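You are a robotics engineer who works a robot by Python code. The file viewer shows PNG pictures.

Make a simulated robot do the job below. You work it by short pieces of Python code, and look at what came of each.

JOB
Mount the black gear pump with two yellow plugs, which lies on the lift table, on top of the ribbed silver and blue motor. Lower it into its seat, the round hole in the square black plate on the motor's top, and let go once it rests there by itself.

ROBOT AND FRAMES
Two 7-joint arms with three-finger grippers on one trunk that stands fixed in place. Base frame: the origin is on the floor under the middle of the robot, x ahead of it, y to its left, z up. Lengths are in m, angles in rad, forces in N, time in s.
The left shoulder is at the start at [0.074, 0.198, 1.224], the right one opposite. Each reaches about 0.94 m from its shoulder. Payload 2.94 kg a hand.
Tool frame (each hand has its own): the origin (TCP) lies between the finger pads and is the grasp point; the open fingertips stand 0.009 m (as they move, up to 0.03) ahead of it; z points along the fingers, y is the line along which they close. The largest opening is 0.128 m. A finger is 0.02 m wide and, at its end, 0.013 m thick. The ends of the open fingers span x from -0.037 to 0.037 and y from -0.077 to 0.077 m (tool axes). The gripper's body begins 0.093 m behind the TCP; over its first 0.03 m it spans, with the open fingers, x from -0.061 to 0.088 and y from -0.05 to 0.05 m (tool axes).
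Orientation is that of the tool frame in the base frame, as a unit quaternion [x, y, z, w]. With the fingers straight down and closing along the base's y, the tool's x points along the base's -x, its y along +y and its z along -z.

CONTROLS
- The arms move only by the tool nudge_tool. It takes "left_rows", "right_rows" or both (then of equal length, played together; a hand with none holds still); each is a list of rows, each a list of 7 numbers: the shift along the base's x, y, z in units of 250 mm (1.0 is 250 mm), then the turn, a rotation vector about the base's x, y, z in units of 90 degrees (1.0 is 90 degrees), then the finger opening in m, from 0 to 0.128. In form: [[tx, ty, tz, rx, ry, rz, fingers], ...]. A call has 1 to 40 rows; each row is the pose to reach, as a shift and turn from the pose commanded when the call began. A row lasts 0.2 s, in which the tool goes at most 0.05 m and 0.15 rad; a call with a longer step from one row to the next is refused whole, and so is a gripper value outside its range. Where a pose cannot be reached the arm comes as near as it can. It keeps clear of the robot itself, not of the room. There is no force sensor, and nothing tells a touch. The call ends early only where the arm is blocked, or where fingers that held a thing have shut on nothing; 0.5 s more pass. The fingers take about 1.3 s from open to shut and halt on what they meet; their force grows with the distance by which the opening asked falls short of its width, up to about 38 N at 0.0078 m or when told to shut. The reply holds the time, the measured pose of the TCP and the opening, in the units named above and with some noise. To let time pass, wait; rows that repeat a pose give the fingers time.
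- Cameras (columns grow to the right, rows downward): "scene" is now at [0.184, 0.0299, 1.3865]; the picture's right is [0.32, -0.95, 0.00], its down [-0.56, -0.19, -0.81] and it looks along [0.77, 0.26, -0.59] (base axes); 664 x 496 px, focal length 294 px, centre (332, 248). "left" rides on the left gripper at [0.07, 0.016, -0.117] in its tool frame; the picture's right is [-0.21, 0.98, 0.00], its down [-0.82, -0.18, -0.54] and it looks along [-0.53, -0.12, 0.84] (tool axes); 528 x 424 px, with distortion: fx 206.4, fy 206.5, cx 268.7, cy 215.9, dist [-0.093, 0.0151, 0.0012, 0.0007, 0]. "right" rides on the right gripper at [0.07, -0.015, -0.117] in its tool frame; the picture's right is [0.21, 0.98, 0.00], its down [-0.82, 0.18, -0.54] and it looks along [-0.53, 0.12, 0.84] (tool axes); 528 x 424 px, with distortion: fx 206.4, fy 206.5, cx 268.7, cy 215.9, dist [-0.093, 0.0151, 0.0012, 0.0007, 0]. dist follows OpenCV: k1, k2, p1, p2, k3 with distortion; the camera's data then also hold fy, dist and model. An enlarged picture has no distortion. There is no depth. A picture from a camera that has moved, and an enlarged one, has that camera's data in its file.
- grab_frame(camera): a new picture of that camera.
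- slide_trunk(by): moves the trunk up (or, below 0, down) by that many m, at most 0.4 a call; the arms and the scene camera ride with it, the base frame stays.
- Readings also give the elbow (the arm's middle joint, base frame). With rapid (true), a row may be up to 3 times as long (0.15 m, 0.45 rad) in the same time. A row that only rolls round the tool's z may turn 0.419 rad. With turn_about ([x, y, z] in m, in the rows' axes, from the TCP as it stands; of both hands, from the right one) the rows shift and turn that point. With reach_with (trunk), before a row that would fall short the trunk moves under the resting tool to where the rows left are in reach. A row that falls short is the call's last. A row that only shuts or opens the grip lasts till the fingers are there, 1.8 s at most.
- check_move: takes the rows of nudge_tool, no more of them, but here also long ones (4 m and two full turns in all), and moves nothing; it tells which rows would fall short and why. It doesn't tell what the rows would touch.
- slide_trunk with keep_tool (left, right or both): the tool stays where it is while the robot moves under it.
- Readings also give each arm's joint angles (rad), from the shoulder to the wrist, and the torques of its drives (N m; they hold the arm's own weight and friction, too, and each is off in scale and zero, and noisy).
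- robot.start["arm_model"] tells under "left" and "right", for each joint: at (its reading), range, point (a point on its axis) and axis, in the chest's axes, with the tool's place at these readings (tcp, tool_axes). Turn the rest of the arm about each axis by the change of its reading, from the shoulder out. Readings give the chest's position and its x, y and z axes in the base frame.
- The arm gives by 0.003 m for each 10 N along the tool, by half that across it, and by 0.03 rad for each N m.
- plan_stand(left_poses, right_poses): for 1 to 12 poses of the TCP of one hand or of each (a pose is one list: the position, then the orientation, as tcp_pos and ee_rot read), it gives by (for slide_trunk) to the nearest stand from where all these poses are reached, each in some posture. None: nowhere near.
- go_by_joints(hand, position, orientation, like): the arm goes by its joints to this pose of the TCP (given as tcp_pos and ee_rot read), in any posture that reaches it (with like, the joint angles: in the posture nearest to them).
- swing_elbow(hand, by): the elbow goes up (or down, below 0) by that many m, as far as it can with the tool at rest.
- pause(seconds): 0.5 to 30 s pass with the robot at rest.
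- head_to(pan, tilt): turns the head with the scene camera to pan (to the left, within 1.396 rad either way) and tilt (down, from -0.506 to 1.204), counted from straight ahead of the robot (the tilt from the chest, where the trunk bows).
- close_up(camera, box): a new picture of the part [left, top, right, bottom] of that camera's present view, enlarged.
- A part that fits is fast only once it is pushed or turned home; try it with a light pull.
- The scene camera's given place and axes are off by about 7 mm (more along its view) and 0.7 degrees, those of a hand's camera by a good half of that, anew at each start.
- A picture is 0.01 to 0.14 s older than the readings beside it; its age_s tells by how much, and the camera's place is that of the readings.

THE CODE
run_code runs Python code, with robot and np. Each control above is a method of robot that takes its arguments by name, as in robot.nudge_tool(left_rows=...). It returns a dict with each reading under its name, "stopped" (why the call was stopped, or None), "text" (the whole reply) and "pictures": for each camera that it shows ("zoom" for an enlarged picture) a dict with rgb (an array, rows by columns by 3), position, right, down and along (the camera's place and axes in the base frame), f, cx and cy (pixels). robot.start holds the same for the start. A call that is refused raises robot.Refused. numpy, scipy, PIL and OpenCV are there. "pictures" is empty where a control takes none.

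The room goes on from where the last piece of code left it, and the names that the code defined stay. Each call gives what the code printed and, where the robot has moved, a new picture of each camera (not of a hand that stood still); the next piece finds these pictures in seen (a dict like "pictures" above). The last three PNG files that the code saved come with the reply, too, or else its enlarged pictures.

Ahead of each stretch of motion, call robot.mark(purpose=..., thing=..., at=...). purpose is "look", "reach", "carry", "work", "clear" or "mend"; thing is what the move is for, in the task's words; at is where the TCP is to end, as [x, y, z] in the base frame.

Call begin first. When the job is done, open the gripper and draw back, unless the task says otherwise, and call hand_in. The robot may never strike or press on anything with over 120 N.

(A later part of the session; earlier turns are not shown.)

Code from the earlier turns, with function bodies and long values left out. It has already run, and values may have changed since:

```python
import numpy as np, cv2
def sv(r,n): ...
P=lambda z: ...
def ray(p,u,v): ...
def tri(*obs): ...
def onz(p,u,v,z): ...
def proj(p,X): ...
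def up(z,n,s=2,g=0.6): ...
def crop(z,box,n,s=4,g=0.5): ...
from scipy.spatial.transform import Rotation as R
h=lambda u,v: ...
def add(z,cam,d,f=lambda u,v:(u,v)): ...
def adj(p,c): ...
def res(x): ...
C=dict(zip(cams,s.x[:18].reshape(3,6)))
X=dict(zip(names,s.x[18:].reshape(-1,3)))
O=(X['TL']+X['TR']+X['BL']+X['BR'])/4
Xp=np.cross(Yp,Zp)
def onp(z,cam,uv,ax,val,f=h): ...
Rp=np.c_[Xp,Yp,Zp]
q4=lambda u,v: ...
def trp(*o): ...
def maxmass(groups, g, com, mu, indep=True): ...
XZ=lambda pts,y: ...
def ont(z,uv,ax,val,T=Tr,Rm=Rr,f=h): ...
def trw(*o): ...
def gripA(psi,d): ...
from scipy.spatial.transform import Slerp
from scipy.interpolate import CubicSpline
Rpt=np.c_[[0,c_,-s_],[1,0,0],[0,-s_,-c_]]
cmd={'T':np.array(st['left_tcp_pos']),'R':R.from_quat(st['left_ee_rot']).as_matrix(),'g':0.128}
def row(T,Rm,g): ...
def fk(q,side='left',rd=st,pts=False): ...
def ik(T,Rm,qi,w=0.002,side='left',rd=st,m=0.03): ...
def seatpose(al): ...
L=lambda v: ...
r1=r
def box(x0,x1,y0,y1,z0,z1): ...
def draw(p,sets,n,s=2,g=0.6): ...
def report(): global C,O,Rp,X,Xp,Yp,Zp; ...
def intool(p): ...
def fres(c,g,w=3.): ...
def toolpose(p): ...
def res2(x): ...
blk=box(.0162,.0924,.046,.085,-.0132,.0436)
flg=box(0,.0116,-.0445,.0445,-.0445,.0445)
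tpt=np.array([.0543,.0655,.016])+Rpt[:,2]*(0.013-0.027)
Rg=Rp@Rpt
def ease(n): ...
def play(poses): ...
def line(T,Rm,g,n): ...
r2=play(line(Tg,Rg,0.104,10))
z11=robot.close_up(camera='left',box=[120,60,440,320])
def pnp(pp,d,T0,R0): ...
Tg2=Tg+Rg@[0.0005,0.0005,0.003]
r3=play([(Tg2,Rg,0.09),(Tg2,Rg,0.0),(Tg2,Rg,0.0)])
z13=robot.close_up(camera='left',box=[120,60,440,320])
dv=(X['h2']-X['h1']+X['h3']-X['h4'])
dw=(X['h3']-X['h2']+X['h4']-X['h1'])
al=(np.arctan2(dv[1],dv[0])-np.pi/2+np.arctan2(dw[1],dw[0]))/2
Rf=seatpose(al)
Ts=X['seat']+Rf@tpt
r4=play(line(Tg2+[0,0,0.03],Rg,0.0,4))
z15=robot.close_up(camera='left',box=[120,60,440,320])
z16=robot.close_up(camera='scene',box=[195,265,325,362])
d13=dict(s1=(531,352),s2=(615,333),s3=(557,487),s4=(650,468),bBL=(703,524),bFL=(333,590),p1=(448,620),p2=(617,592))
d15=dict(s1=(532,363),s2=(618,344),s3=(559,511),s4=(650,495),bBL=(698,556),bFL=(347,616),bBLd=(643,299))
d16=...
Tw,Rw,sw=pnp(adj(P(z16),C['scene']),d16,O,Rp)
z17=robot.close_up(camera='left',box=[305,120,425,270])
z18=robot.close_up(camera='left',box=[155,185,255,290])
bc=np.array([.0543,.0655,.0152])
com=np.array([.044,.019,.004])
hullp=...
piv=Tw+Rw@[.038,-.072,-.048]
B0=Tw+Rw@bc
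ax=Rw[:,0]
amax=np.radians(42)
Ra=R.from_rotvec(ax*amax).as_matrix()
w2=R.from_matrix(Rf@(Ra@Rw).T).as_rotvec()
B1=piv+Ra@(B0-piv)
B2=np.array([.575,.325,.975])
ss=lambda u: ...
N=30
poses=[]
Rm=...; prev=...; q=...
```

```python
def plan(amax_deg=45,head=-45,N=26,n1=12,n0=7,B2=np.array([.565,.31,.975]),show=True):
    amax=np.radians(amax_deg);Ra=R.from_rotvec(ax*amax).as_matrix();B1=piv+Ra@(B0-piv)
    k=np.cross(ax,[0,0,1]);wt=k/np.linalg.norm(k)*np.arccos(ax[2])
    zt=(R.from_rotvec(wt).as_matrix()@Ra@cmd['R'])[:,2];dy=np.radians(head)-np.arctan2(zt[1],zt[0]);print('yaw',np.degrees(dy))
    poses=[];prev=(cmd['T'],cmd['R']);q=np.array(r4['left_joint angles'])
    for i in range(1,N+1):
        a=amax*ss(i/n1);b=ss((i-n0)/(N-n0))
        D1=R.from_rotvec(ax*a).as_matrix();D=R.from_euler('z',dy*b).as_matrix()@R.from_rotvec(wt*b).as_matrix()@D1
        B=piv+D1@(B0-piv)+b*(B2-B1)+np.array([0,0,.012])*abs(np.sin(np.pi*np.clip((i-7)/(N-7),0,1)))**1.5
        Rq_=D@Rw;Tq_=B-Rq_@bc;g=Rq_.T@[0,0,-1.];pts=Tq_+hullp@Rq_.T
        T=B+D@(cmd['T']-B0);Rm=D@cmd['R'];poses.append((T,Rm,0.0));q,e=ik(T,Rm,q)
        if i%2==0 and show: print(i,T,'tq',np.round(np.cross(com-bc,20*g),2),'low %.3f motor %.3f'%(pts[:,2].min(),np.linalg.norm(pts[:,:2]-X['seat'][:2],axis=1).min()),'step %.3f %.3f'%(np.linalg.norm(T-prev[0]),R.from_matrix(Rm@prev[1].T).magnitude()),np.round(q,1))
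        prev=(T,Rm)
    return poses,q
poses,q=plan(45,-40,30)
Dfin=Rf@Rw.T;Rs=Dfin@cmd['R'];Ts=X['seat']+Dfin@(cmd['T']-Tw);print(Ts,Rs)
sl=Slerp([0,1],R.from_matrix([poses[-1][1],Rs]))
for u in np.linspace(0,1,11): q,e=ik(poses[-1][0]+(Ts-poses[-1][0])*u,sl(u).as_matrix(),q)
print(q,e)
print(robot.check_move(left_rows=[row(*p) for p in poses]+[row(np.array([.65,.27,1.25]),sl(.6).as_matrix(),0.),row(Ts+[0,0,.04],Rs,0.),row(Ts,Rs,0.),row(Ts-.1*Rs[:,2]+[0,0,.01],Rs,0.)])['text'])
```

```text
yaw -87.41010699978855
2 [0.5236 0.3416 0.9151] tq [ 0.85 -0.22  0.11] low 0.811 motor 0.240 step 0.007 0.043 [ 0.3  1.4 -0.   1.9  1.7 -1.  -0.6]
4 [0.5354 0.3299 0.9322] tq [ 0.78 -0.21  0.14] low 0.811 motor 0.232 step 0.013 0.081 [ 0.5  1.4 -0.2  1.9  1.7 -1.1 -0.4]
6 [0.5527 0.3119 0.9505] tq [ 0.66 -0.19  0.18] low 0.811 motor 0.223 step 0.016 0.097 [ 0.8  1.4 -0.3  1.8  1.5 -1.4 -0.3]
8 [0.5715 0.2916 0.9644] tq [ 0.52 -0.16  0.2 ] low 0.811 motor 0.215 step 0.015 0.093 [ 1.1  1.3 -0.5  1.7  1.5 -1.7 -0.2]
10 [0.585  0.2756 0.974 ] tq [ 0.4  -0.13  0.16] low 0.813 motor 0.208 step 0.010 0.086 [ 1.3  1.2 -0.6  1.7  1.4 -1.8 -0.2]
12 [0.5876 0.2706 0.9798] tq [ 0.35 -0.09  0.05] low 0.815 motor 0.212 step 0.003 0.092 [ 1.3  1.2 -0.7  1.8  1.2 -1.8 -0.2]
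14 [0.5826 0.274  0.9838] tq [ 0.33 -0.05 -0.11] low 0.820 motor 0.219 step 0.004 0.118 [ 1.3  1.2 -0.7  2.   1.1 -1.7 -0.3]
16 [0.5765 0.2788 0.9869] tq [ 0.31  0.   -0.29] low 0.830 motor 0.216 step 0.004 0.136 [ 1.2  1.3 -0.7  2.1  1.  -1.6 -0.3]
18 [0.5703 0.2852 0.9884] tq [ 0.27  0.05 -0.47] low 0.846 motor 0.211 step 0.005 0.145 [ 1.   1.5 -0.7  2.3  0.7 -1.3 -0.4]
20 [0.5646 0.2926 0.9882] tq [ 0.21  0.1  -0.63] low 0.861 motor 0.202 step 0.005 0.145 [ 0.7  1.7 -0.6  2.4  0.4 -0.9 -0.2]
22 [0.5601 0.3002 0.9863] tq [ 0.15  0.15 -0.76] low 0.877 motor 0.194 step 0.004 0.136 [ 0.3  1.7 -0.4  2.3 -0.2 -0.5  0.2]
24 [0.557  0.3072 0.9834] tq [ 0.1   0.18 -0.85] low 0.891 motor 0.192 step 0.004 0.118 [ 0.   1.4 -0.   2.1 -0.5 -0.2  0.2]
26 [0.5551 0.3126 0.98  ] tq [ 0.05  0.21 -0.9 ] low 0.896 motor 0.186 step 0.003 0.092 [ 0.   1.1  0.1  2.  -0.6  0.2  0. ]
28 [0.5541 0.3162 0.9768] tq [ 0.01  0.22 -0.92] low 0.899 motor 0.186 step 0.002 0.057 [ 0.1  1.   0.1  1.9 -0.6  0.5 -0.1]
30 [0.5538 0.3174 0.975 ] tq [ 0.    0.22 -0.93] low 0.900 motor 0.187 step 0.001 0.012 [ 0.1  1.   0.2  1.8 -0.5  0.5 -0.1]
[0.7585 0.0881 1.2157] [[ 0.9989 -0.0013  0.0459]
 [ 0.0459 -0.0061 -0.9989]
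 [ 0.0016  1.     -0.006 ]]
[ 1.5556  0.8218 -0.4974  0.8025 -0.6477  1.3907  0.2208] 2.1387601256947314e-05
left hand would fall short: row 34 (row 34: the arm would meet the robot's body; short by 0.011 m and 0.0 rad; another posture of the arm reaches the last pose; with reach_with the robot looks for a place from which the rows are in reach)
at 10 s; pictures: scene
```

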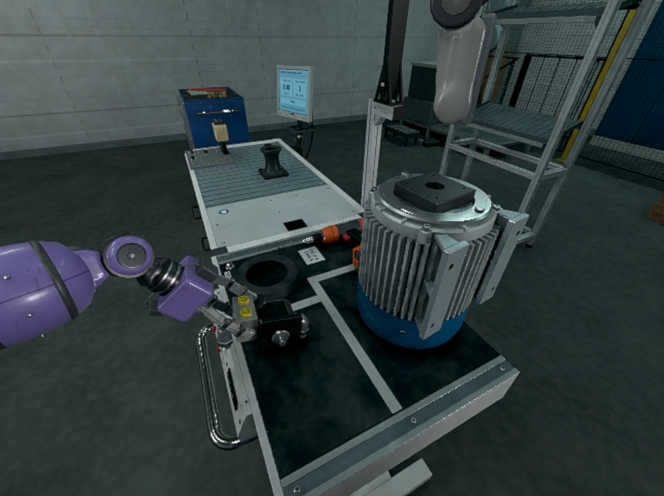

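```python
for dy in(0,-10,90):
    Dz=R.from_euler('z',dy,degrees=True).as_matrix();T=X['seat']+Dz@(Ts-X['seat']);Rm=Dz@Rs;sols=[]
    for q3 in(-1.6,-1.1,-.6,-.2,.2,.6):
        q,e=ik(T,Rm,np.array([1.5,.8,q3,1.,2. if dy<50 else -.3,-1.4,-2.6 if dy<50 else -.3]))
        print(dy,np.round(q,2),round(e,4),fk(q,pts=True)[2][3])
    print(robot.plan_stand(left_poses=[L(np.r_[t,R.from_matrix(Rm).as_quat()]) for t in(T,T+[0,0,.04],T-.07*Rm[:,2])])['text'])
for head in(-60,-20,0):
    ps,q=plan(45,head,30,show=False);print(head,np.round(q,2))
    sl=Slerp([0,1],R.from_matrix([ps[-1][1],Rs]))
    print(robot.check_move(left_rows=[row(*p) for p in ps]+[row(np.array([.65,.27,1.25]),sl(.6).as_matrix(),0.),row(Ts+[0,0,.04],Rs,0.),row(Ts,Rs,0.)]+[row(Ts-d*Rs[:,2]+[0,0,.005],Rs,0.) for d in(.02,.04,.06,.08)])['text'])
```

```text
0 [ 1.59  0.87 -0.65  0.81  2.64 -1.36 -2.97] 0.0 [0.414  0.3552 1.1754]
0 [ 1.56  0.82 -0.5   0.8   2.5  -1.39 -2.92] 0.0 [0.4153 0.3471 1.1624]
0 [ 1.52  0.75 -0.28  0.8   2.29 -1.45 -2.86] 0.0 [0.418  0.3312 1.1449]
0 [ 1.51  0.68 -0.12  0.8   2.12 -1.51 -2.81] 0.0 [0.4207 0.3163 1.1337]
0 [ 1.51  0.62  0.05  0.8   1.96 -1.57 -2.78] 0.0 [0.4239 0.2997 1.1254]
0 [ 1.52  0.55  0.21  0.8   1.8  -1.64 -2.76] 0.0 [0.4274 0.2817 1.1201]
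by: None
-10 [ 1.74  0.54  0.32  0.36  1.63 -1.84 -2.97] 0.0157 [0.4506 0.257  1.1967]
-10 [ 1.74  0.54  0.33  0.36  1.62 -1.85 -2.97] 0.0157 [0.4507 0.2566 1.1967]
-10 [ 1.74  0.54  0.34  0.36  1.6  -1.85 -2.97] 0.0157 [0.4508 0.2562 1.1967]
-10 [ 1.74  0.54  0.35  0.36  1.59 -1.85 -2.97] 0.0157 [0.4509 0.2559 1.1967]
-10 [ 1.75  0.53  0.36  0.36  1.58 -1.85 -2.97] 0.0157 [0.4509 0.2555 1.1967]
-10 [ 1.75  0.53  0.37  0.36  1.57 -1.85 -2.97] 0.0157 [0.451  0.2552 1.1967]
by: None
90 [ 1.65  0.94 -1.11  2.23 -0.1  -1.68 -0.09] 0.0 [0.4105 0.3666 1.1903]
90 [ 1.48  0.85 -0.92  2.23 -0.18 -1.66 -0.27] 0.0 [0.4023 0.3567 1.133 ]
90 [ 1.36  0.75 -0.77  2.22 -0.25 -1.62 -0.43] 0.0 [0.3913 0.3393 1.0844]
90 [ 1.29  0.66 -0.67  2.22 -0.3  -1.59 -0.54] 0.0 [0.3814 0.3223 1.0523]
90 [ 1.23  0.59 -0.59  2.21 -0.34 -1.55 -0.64] 0.0 [0.3711 0.3038 1.0255]
90 [ 1.18  0.51 -0.53  2.21 -0.38 -1.52 -0.73] 0.0 [0.3606 0.2844 1.0031]
by: 0.0
yaw -107.41010699978855
-60 [ 0.35  1.28 -0.24  1.52 -0.07  0.96 -0.42]
every row is in reach
yaw -67.41010699978855
-20 [ 0.25  1.53 -0.56  2.08 -1.41 -0.71  1.05]
left hand would fall short: row 32, 33, 34, 35, 36, 37 (row 32: the arm would meet the robot's body; short by 0.173 m and 0.436 rad; another posture of the arm reaches the last pose; with reach_with the robot looks for a place from which the rows are in reach)
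yaw -47.41010699978855
0 [ 0.57  1.48 -0.92  2.25 -0.92 -1.15  0.56]
left hand would fall short: row 32, 33, 34, 35, 36, 37 (row 32: the arm would meet the robot's body; short by 0.151 m and 0.489 rad; another posture of the arm reaches the last pose; with reach_with the robot looks for a place from which the rows are in reach)
at 10 s; pictures: scene
```

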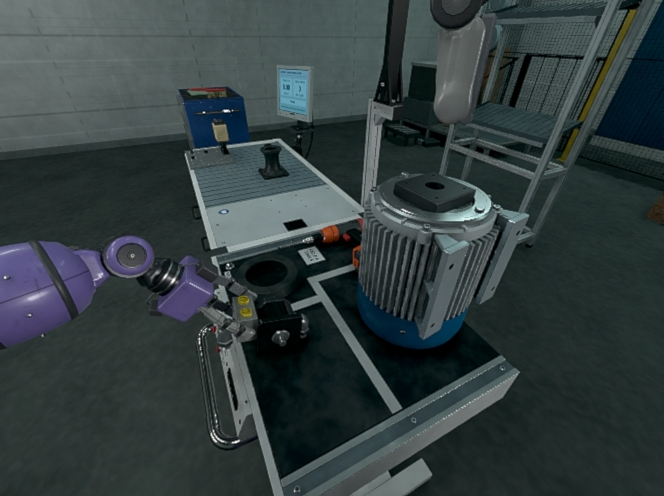

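```python
Rf=seatpose(al+np.pi/2);Dfin=Rf@Rw.T;Rs=Dfin@cmd['R'];Ts=X['seat']+Dfin@(cmd['T']-Tw);print(Ts,Rs[:,2])
poses,q=plan(45,2.6,27,B2=np.array([.555,.25,.975]))
txt=robot.check_move(left_rows=[row(*p) for p in poses]+[row(np.array([.56,.22,1.24]),Rs,0.),row(Ts+[0,0,.04],Rs,0.),row(Ts,Rs,0.),row(Ts-.08*Rs[:,2]+[0,0,.005],Rs,0.)])['text'];print(txt)
if txt.startswith('every'):
    robot.mark(purpose='carry',thing='black gear pump with two yellow plugs',at=L(Ts))
    r5=play(poses)
    z19=robot.close_up(camera='left',box=[120,60,440,320]);up(z19,'a.png')
    u,v=proj(seen['scene'],cmd['T']+[.05,-.03,-.02])[0];z20=robot.close_up(camera='scene',box=[int(u-70),int(v-52),int(u+70),int(v+53)]);up(z20,'b.png')
```

```text
[0.6576 0.0412 1.2157] [ 0.9989  0.0459 -0.006 ]
yaw -44.81010699978856
2 [0.5236 0.3416 0.9151] tq [ 0.85 -0.22  0.11] low 0.811 motor 0.240 step 0.007 0.043 [ 0.3  1.4 -0.   1.9  1.7 -1.  -0.6]
4 [0.5354 0.3299 0.9322] tq [ 0.78 -0.21  0.14] low 0.811 motor 0.232 step 0.013 0.081 [ 0.5  1.4 -0.2  1.9  1.7 -1.1 -0.4]
6 [0.5527 0.3119 0.9505] tq [ 0.66 -0.19  0.18] low 0.811 motor 0.223 step 0.016 0.097 [ 0.8  1.4 -0.3  1.8  1.5 -1.4 -0.3]
8 [0.5714 0.2912 0.9646] tq [ 0.52 -0.16  0.2 ] low 0.811 motor 0.215 step 0.015 0.093 [ 1.1  1.3 -0.5  1.7  1.5 -1.7 -0.2]
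10 [0.5838 0.2724 0.9749] tq [ 0.4  -0.12  0.13] low 0.814 motor 0.205 step 0.011 0.088 [ 1.3  1.2 -0.6  1.7  1.3 -1.8 -0.2]
12 [0.5848 0.2623 0.9814] tq [ 0.34 -0.07 -0.01] low 0.817 motor 0.204 step 0.005 0.095 [ 1.3  1.2 -0.7  1.8  1.2 -1.8 -0.1]
14 [0.5776 0.2587 0.9856] tq [ 0.32 -0.02 -0.2 ] low 0.825 motor 0.206 step 0.005 0.120 [ 1.3  1.2 -0.7  2.   1.  -1.8 -0.1]
16 [0.5695 0.2553 0.9881] tq [ 0.28  0.04 -0.41] low 0.840 motor 0.205 step 0.005 0.133 [ 1.2  1.3 -0.8  2.2  0.8 -1.8 -0. ]
18 [0.5613 0.2526 0.9883] tq [ 0.22  0.1  -0.6 ] low 0.858 motor 0.198 step 0.004 0.136 [ 1.1  1.3 -0.9  2.4  0.4 -1.7  0. ]
20 [0.5539 0.2506 0.9864] tq [ 0.16  0.15 -0.76] low 0.876 motor 0.187 step 0.004 0.128 [ 1.   1.3 -1.   2.5  0.  -1.6  0.1]
22 [0.5481 0.2493 0.983 ] tq [ 0.09  0.19 -0.86] low 0.891 motor 0.175 step 0.003 0.109 [ 0.9  1.4 -1.1  2.4 -0.4 -1.5  0.2]
24 [0.5441 0.2484 0.979 ] tq [ 0.03  0.21 -0.91] low 0.897 motor 0.167 step 0.003 0.079 [ 0.8  1.4 -1.1  2.4 -0.7 -1.4  0.3]
26 [0.542  0.2479 0.9758] tq [ 0.    0.22 -0.93] low 0.900 motor 0.163 step 0.002 0.038 [ 0.8  1.3 -1.1  2.3 -0.8 -1.4  0.4]
left hand would fall short: row 28, 29 (row 28: joint 4 at its end (1 is at the shoulder); short by 0.155 m and 0.0 rad; another posture of the arm reaches the last pose; with reach_with the robot looks for a place from which the rows are in reach)
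at 10 s; pictures: scene
```

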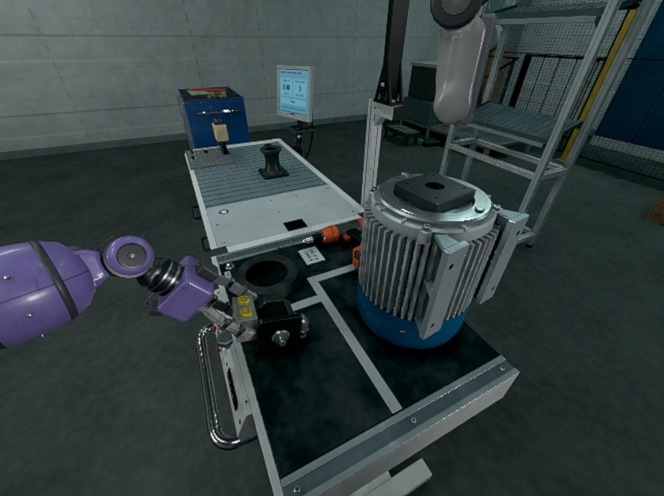

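```python
poses,q=plan(45,2.6,27,B2=np.array([.59,.275,.975]))
txt=robot.check_move(left_rows=[row(*p) for p in poses]+[row(np.array([.65,.30,1.13]),Rs,0.),row(np.array([.66,.27,1.25]),Rs,0.),row(Ts+[0,0,.04],Rs,0.),row(Ts,Rs,0.),row(Ts-.07*Rs[:,2]+[0,0,.005],Rs,0.)])['text'];print(txt)
if txt.startswith('every'):
    robot.mark(purpose='carry',thing='black gear pump with two yellow plugs',at=L(Ts))
    r5=play(poses)
    z19=robot.close_up(camera='left',box=[120,60,440,320]);up(z19,'a.png')
    u,v=proj(seen['scene'],cmd['T']+[.05,-.03,-.02])[0];z20=robot.close_up(camera='scene',box=[int(u-70),int(v-52),int(u+70),int(v+53)]);up(z20,'b.png')
```

```text
yaw -44.81010699978856
2 [0.5236 0.3416 0.9151] tq [ 0.85 -0.22  0.11] low 0.811 motor 0.240 step 0.007 0.043 [ 0.3  1.4 -0.   1.9  1.7 -1.  -0.6]
4 [0.5354 0.3299 0.9322] tq [ 0.78 -0.21  0.14] low 0.811 motor 0.232 step 0.013 0.081 [ 0.5  1.4 -0.2  1.9  1.7 -1.1 -0.4]
6 [0.5527 0.3119 0.9505] tq [ 0.66 -0.19  0.18] low 0.811 motor 0.223 step 0.016 0.097 [ 0.8  1.4 -0.3  1.8  1.5 -1.4 -0.3]
8 [0.5716 0.2914 0.9646] tq [ 0.52 -0.16  0.2 ] low 0.811 motor 0.215 step 0.015 0.093 [ 1.1  1.3 -0.5  1.7  1.5 -1.7 -0.2]
10 [0.586  0.2739 0.9749] tq [ 0.4  -0.12  0.13] low 0.814 motor 0.205 step 0.011 0.088 [ 1.3  1.2 -0.6  1.7  1.3 -1.8 -0.2]
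12 [0.5902 0.2662 0.9814] tq [ 0.34 -0.07 -0.01] low 0.817 motor 0.204 step 0.004 0.095 [ 1.3  1.2 -0.7  1.8  1.2 -1.8 -0.1]
14 [0.5875 0.2657 0.9856] tq [ 0.32 -0.02 -0.2 ] low 0.825 motor 0.206 step 0.002 0.120 [ 1.3  1.2 -0.7  2.   1.  -1.8 -0.1]
16 [0.5844 0.2659 0.9881] tq [ 0.28  0.04 -0.41] low 0.840 motor 0.206 step 0.002 0.133 [ 1.2  1.3 -0.8  2.2  0.8 -1.7 -0.1]
18 [0.5814 0.2669 0.9883] tq [ 0.22  0.1  -0.6 ] low 0.858 motor 0.203 step 0.002 0.136 [ 1.1  1.3 -0.9  2.3  0.4 -1.6 -0. ]
20 [0.579  0.2686 0.9864] tq [ 0.16  0.15 -0.76] low 0.876 motor 0.198 step 0.002 0.128 [ 1.   1.4 -0.9  2.4  0.1 -1.5  0.1]
22 [0.5776 0.2704 0.983 ] tq [ 0.09  0.19 -0.86] low 0.891 motor 0.190 step 0.002 0.109 [ 0.9  1.4 -1.   2.4 -0.3 -1.3  0.2]
24 [0.5769 0.2719 0.979 ] tq [ 0.03  0.21 -0.91] low 0.897 motor 0.182 step 0.002 0.079 [ 0.8  1.4 -1.   2.3 -0.6 -1.3  0.3]
26 [0.5767 0.2727 0.9758] tq [ 0.    0.22 -0.93] low 0.900 motor 0.178 step 0.001 0.038 [ 0.7  1.4 -1.   2.2 -0.8 -1.2  0.4]
every row is in reach
None {'time': 16.2, 'left_tcp_pos': [0.5772, 0.2737, 0.9724], 'left_ee_rot': [0.495, 0.526, 0.5, 0.478], 'left_opening': 0.0766, 'left_joint angles': [0.801, 1.389, -1.087, 2.253, -0.763, -1.253, 0.435], 'left_joint torques': [23.02, 18.8, 19.79, 8.77, -6.31, -3.68, 0.16], 'left_elbow': [0.2034, 0.5314, 1.138], "left joints allow a turn about the tool's z of": [3.665, -5.585]}
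at 16 s; pictures: scene, left, a.png, b.png
```

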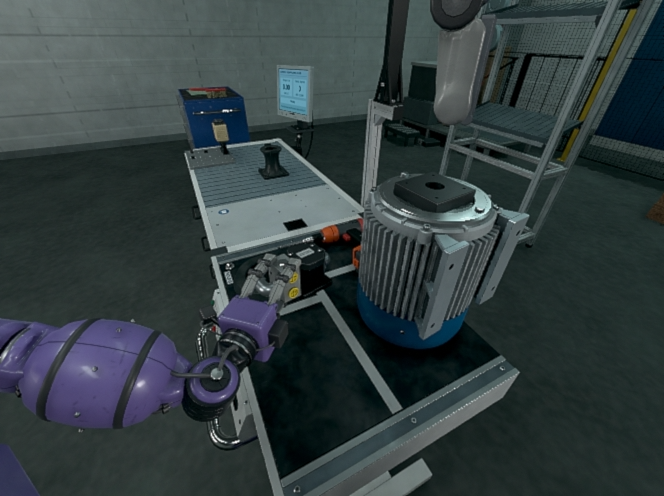

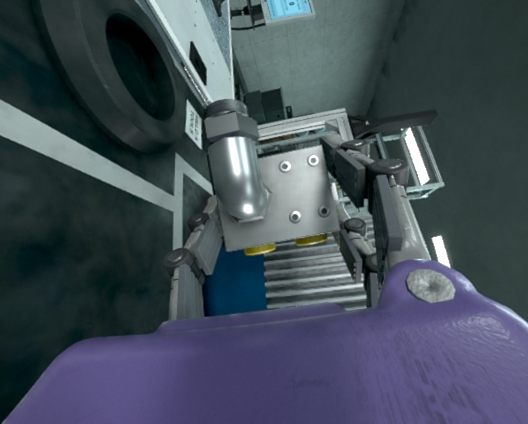

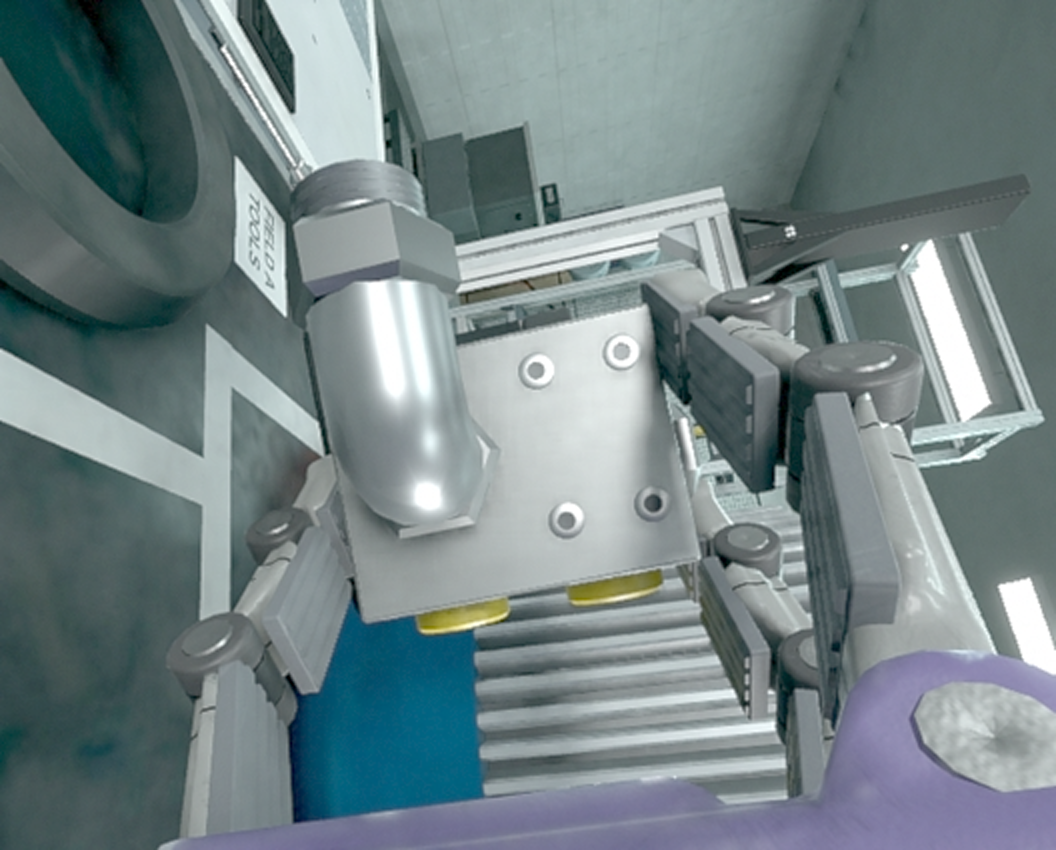

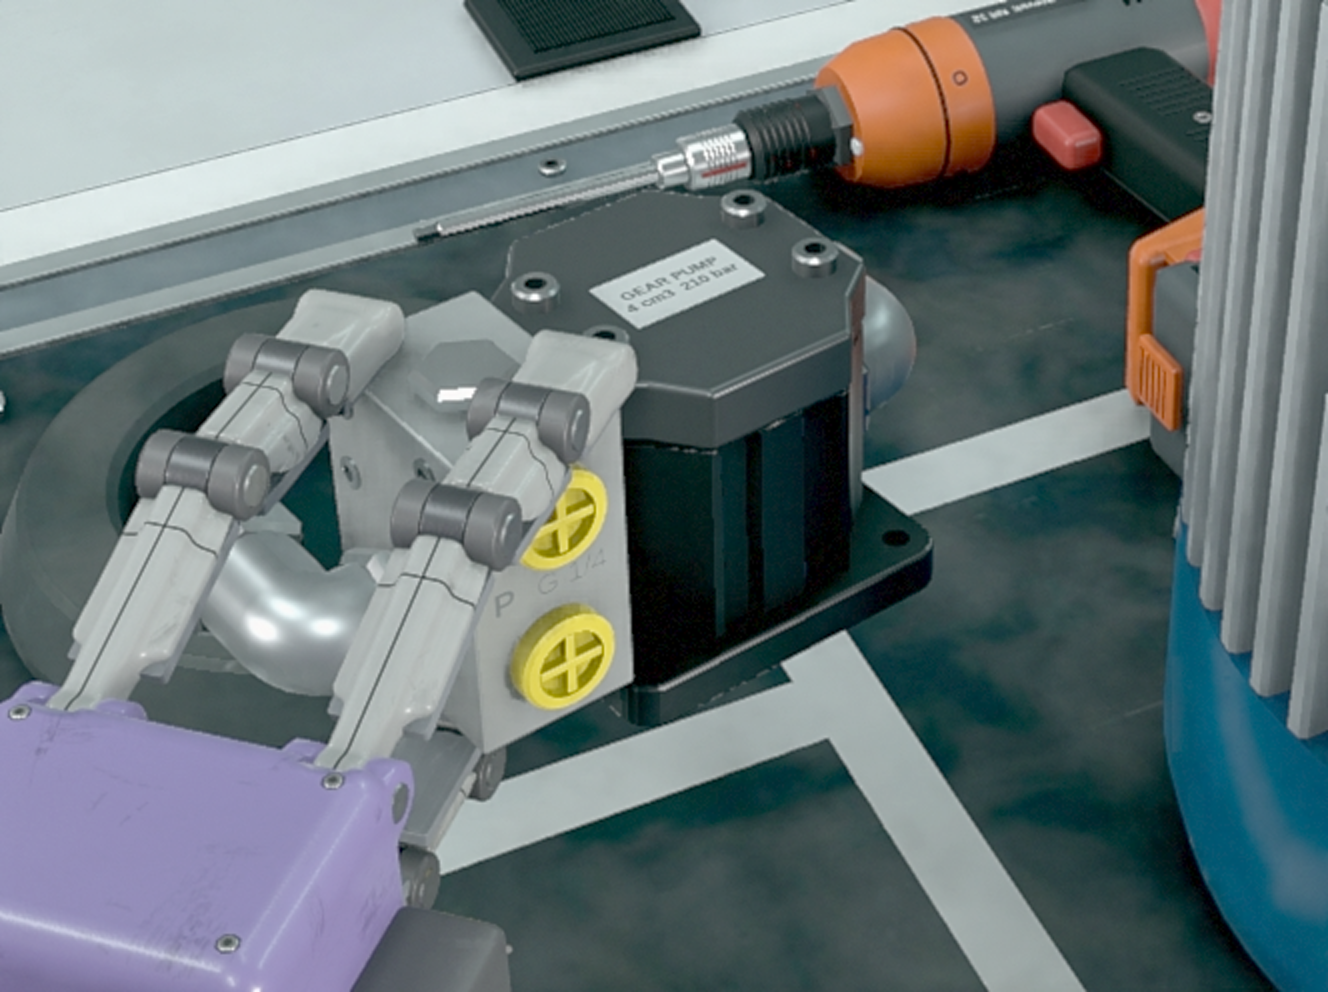

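```python
d19=dict(s1=(536,370),s2=(621,351),s3=(566,519),s4=(652,503),bBL=(698,560),bFL=(361,624),bBLd=(646,305))
Tq,Rq,sq=pnp(adj(intool(P(z19)),C['left']),d19,-Rpt.T@tpt,Rpt.T);print(np.degrees(sq.x[3:]),np.abs(sq.fun).max(),Tq+Rq@bc,Rq[:,0])
T5,R5=toolpose(P(z19));print(T5-cmd['T'],np.degrees(R.from_matrix(R5@cmd['R'].T).as_rotvec()))
print('pump',T5+R5@Tq,R5@Rq)
z21=robot.close_up(camera='left',box=[120,60,440,320]);print(z21['text'])
def track(za,zb,uv,r=14):
    A=cv2.cvtColor(P(za)['rgb'],cv2.COLOR_RGB2GRAY);B=cv2.cvtColor(P(zb)['rgb'],cv2.COLOR_RGB2GRAY)
    p0=np.array([h(*x) for x in uv],np.float32)[:,None];p1,_,_=cv2.calcOpticalFlowPyrLK(A,B,p0,None,winSize=(2*r+1,2*r+1),maxLevel=1);return (p1-p0)[:,0]*2
print(track(z19,z21,list(d19.values())))
draw(adj(P(z20),C['scene']),[(blk+flg,T5+R5@Tq,R5@Rq,(255,0,0))],'b.png')
z22=robot.close_up(camera='left',box=[185,120,375,272]);up(z22,'a.png',2,.8)
```

```text
[ 3.3339 21.353   2.2006] 1.190038500539572 [-0.0013 -0.001   0.0183] [-0.0268  0.9976  0.0639]
[-0.0016  0.001  -0.0025] [-0.7449  2.0718  0.2348]
pump [0.6516 0.2547 0.9096] [[ 0.1072 -0.8619 -0.4955]
 [-0.0118  0.4973 -0.8675]
 [ 0.9942  0.0988  0.0431]]
1.47 times; it has an f, cx and cy of its own
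[[ 0.0276 -0.0039]
 [-0.0444 -0.0016]
 [ 0.0083 -0.0077]
 [-0.0496  0.0144]
 [-0.0174 -0.017 ]
 [-0.0093 -0.0633]
 [-0.0496  0.0016]]
at 16 s; pictures: b.png, a.png
```

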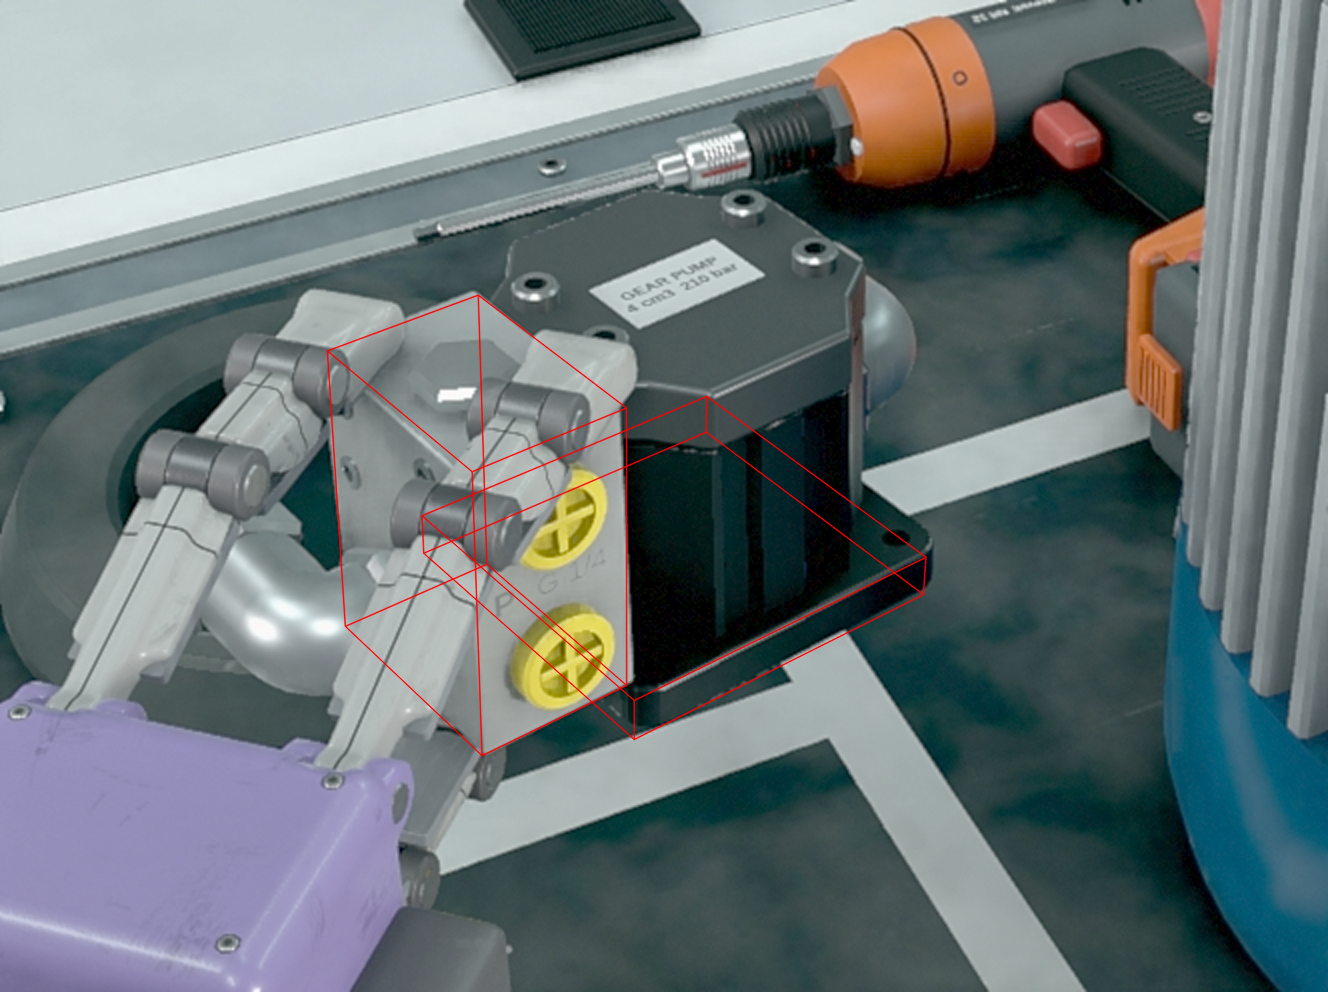

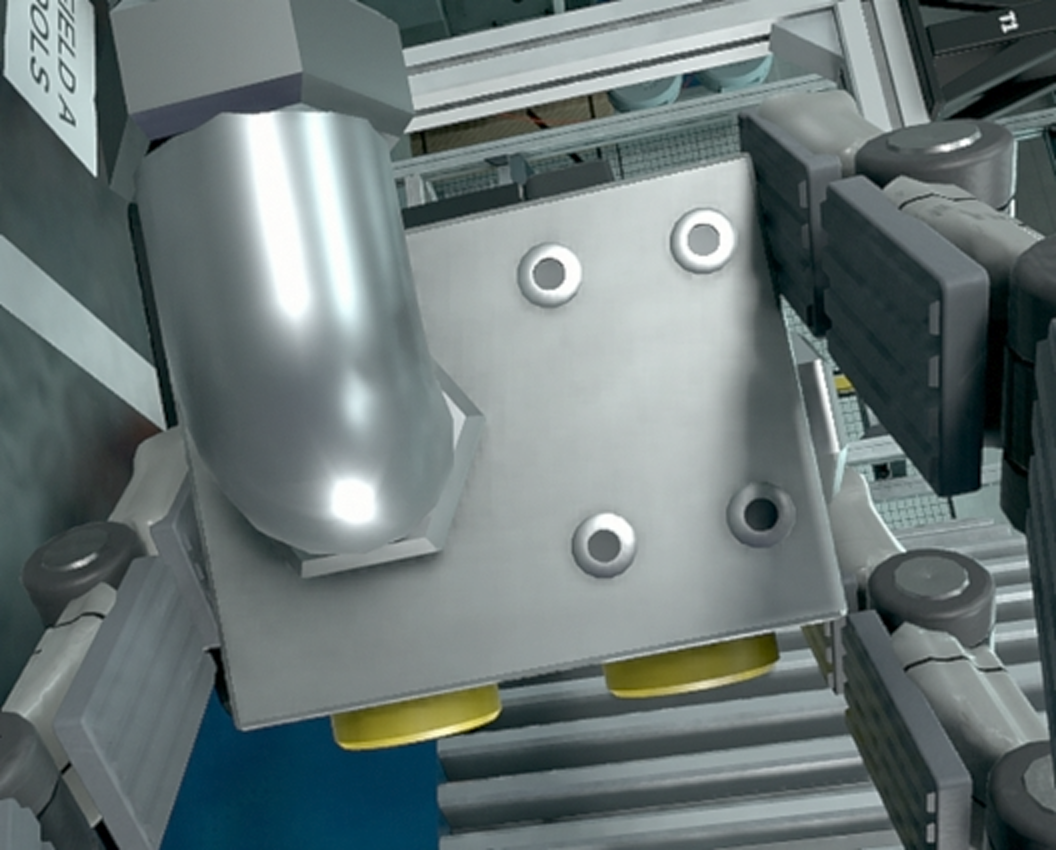

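```python
Tw5,Rw5=T5+R5@Tq,R5@Rq
D=Rf@Rw5.T;Rh=D@cmd['R'];Th=X['seat']+[0,0,.042]+D@(cmd['T']-Tw5);print(Th,Rh[:,2])
wp=np.array([cmd['T'],[.64,.29,1.11],[.662,.245,1.235],[.662,.14,1.265],Th])
dl=np.r_[0,np.cumsum(np.linalg.norm(np.diff(wp,axis=0),axis=1))];cs=CubicSpline(dl/dl[-1],wp,bc_type='natural')
sl=Slerp([0,1],R.from_matrix([cmd['R'],Rh]));N=26
poses=[(cs(u),sl(min(1,2*u)).as_matrix(),0.0) for u in ease(N)]
hp=np.r_[(Tw5+hullp@Rw5.T-cmd['T'])@cmd['R'],[(x,y,z) for x in(-.09,.09) for y in(-.055,.05) for z in(-.093,-.17)],[(0,-.06,z) for z in(.025,-.04)]]
prev=cmd['T']
for i,(T,Rm,g) in enumerate(poses):
    pts=T+hp@Rm.T;dr=np.linalg.norm(pts[:,:2]-X['seat'][:2],axis=1)-.13;dz=pts[:,2]-X['seat'][2]
    if i%2: print(i,T,'clear %.3f step %.3f'%(np.hypot(np.maximum(dr,0),np.maximum(dz,0)).min(),np.linalg.norm(T-prev)))
    prev=T
print(robot.check_move(left_rows=[row(*p) for p in poses])['text'])
```

```text
[0.654  0.0454 1.2602] [ 0.989  -0.1082  0.1005]
1 [0.5807 0.2744 0.982 ] clear 0.060 step 0.006
3 [0.5917 0.2787 1.0014] clear 0.060 step 0.013
5 [0.6079 0.2844 1.0315] clear 0.060 step 0.019
7 [0.6264 0.2893 1.0715] clear 0.060 step 0.023
9 [0.6432 0.2894 1.1215] clear 0.056 step 0.027
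11 [0.6549 0.2794 1.1781] clear 0.043 step 0.030
13 [0.6612 0.2532 1.227 ] clear 0.018 step 0.027
15 [0.6635 0.2083 1.2547] clear 0.036 step 0.027
17 [0.6627 0.1561 1.2642] clear 0.025 step 0.026
19 [0.6601 0.1104 1.265 ] clear 0.026 step 0.022
21 [0.657  0.0758 1.263 ] clear 0.024 step 0.016
23 [0.6548 0.0534 1.261 ] clear 0.022 step 0.010
25 [0.654  0.0454 1.2602] clear 0.022 step 0.002
every row is in reach
at 16 s; pictures: scene
```

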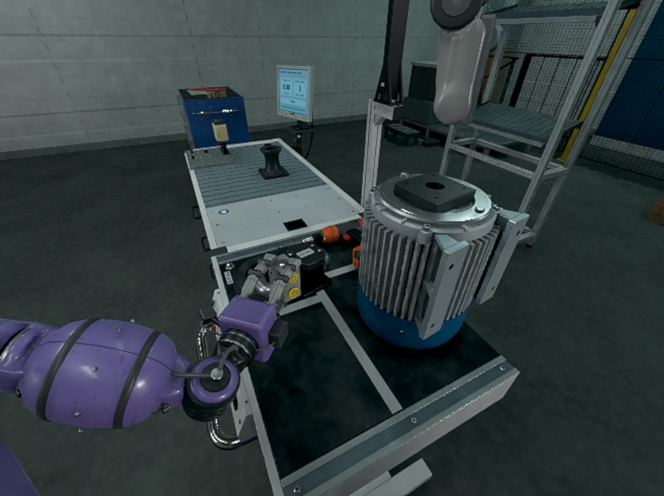

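```python
wp=np.array([cmd['T'],[.64,.292,1.11],[.662,.255,1.24],[.662,.15,1.274],Th])
dl=np.r_[0,np.cumsum(np.linalg.norm(np.diff(wp,axis=0),axis=1))];cs=CubicSpline(dl/dl[-1],wp,bc_type='natural')
poses=[(cs(u),sl(min(1,2*u)).as_matrix(),0.0) for u in ease(26)]
robot.mark(purpose='carry',thing='black gear pump with two yellow plugs',at=L(Th-[0,0,.042]))
r6=play(poses)
z23=robot.close_up(camera='left',box=[120,60,440,320]);up(z23,'a.png');print(track(z19,z23,list(d19.values())))
z24=robot.close_up(camera='right',box=[205,255,325,352]);up(z24,'b.png')
z25=robot.close_up(camera='scene',box=[365,115,515,228]);up(z25,'c.png')
```

```text
None {'time': 22.6, 'left_tcp_pos': [0.6548, 0.0461, 1.2604], 'left_ee_rot': [0.5, 0.452, 0.488, 0.555], 'left_opening': 0.0766, 'left_joint angles': [1.599, 1.061, -1.005, 2.297, -0.113, -1.45, -0.101], 'left_joint torques': [33.39, 10.34, 22.15, 1.44, -7.16, 0.97, 0.22], 'left_elbow': [0.3859, 0.4059, 1.1976], "left joints allow a turn about the tool's z of": [0.175, -4.014]}
[[ 0.3816  0.3635]
 [-0.9528  0.5103]
 [ 0.2635  0.288 ]
 [-0.9231  0.2185]
 [-0.6163 -0.0612]
 [-4.9726 19.6221]
 [-1.3893 -0.9252]]
at 23 s; pictures: scene, left, a.png, b.png, c.png
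```

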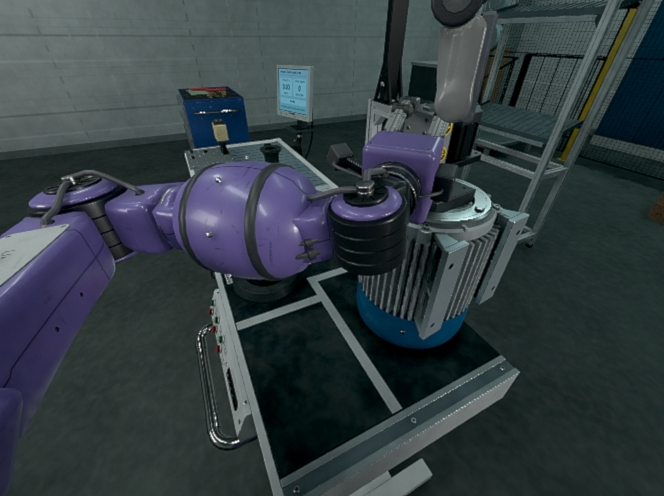

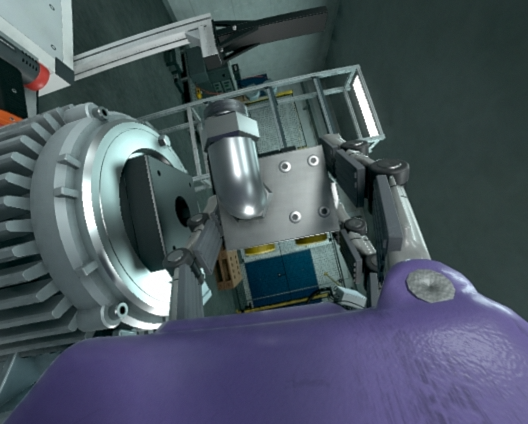

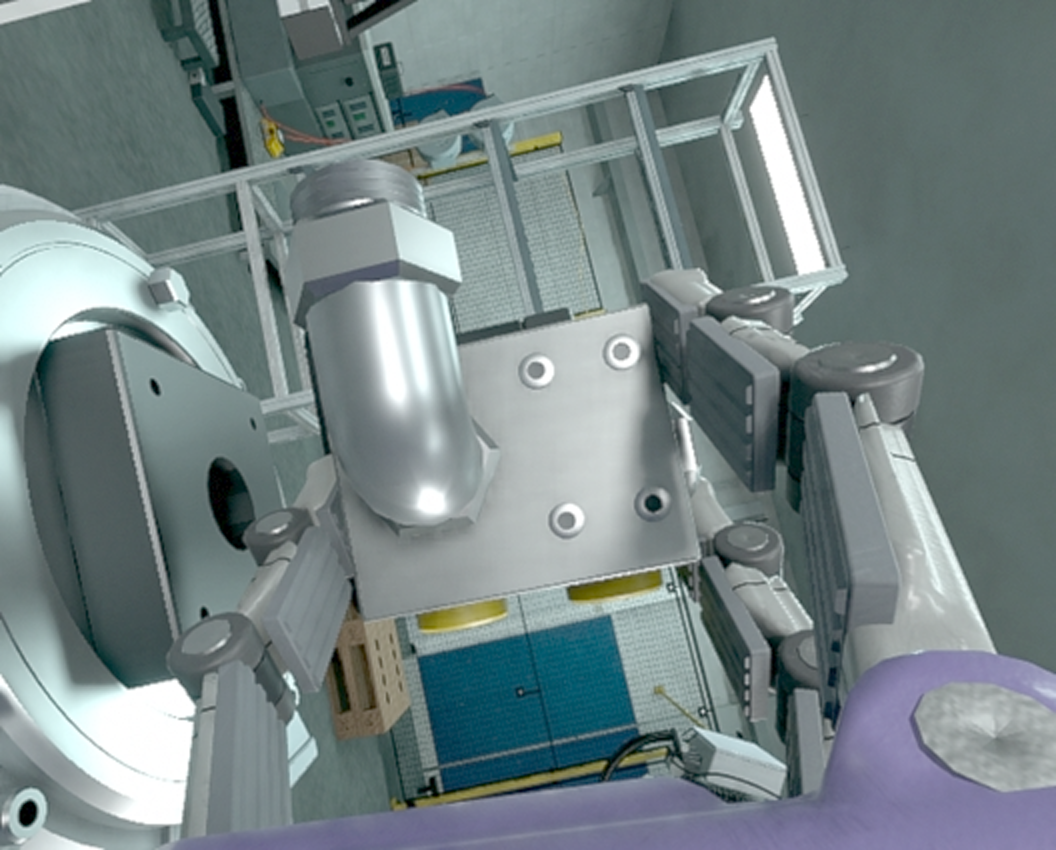

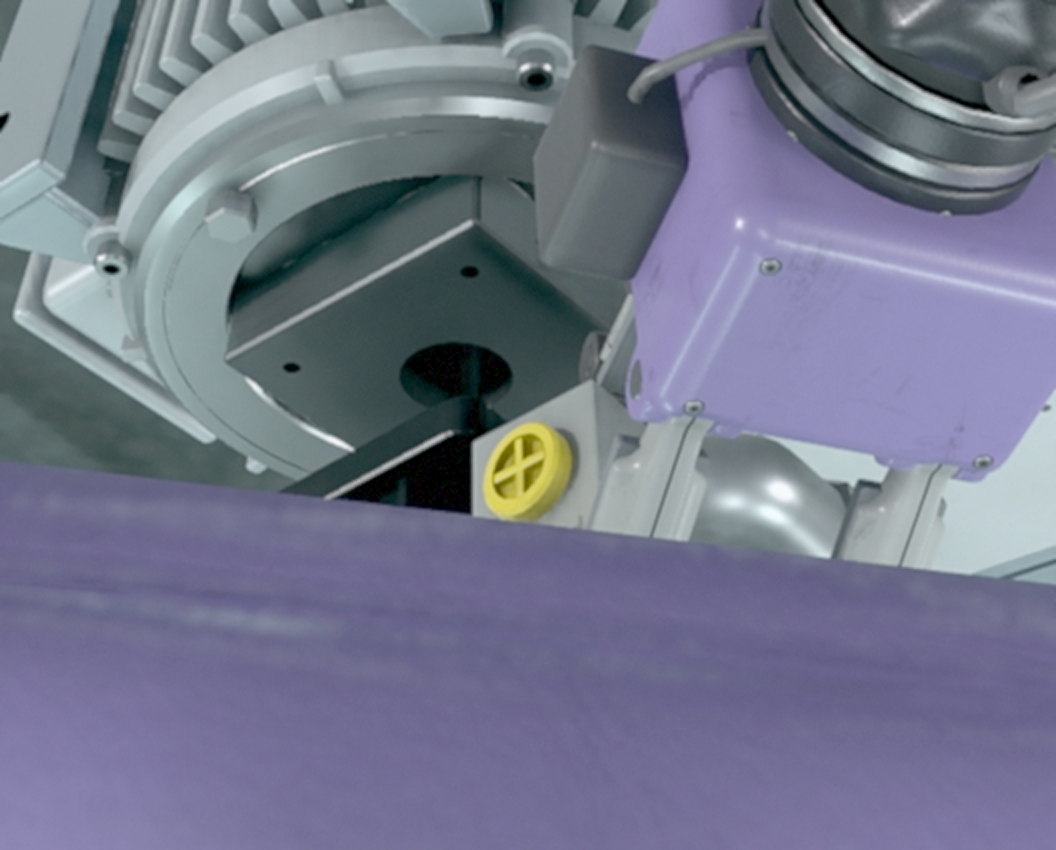

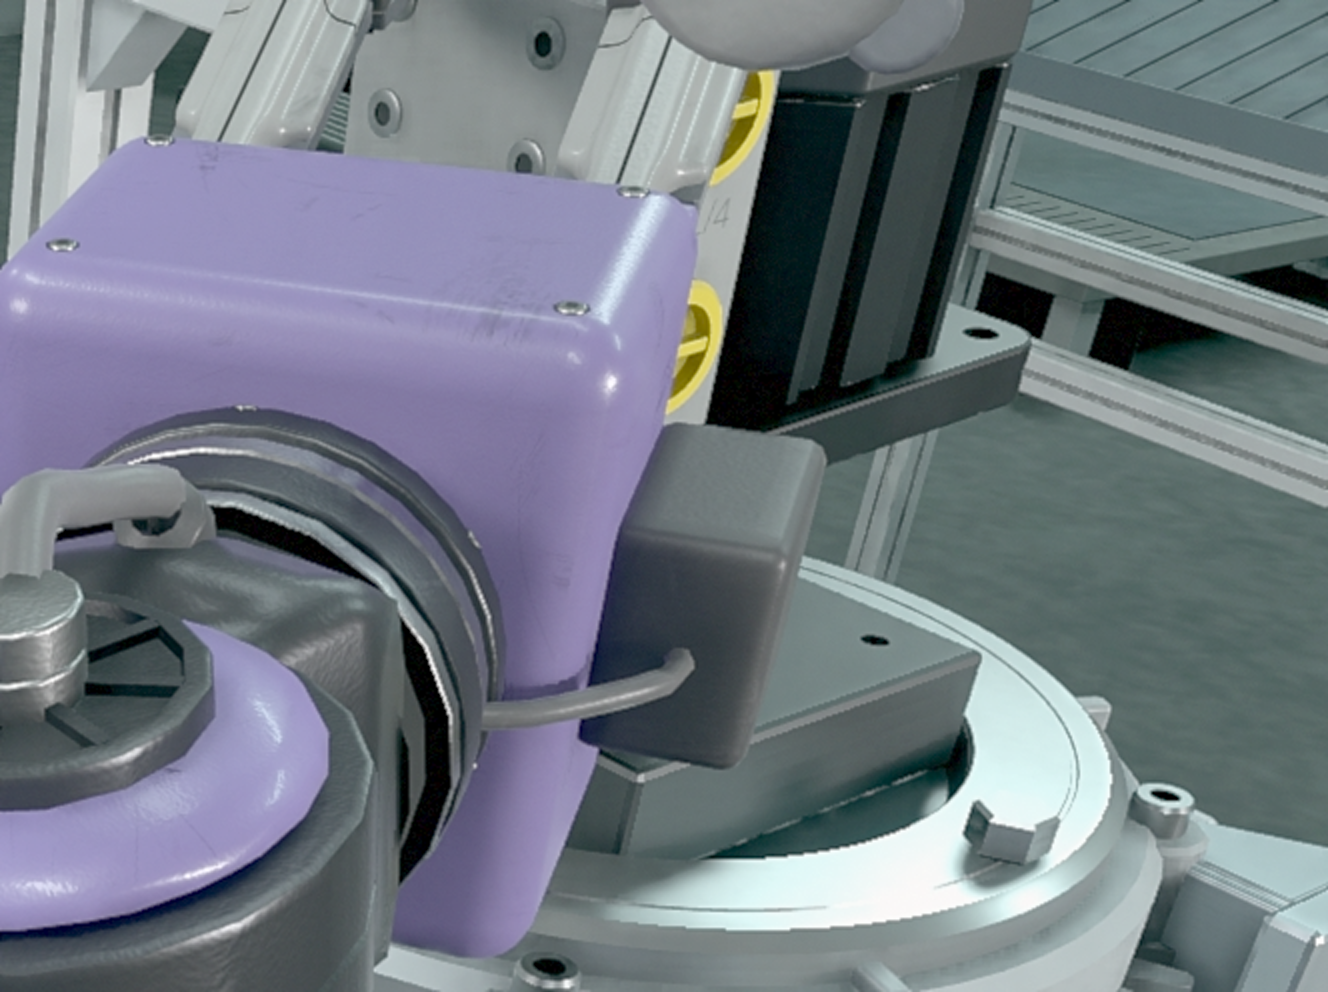

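```python
z26=robot.close_up(camera='left',box=[60,95,250,335]);up(z26,'a.png',3)
z27=robot.close_up(camera='right',box=[208,254,298,326]);up(z27,'b.png',2,.55)
z28=robot.close_up(camera='scene',box=[385,92,497,176]);up(z28,'c.png')
z29=robot.close_up(camera='left',box=[185,120,375,272])
```

```text
at 23 s; pictures: a.png, b.png, c.png
```

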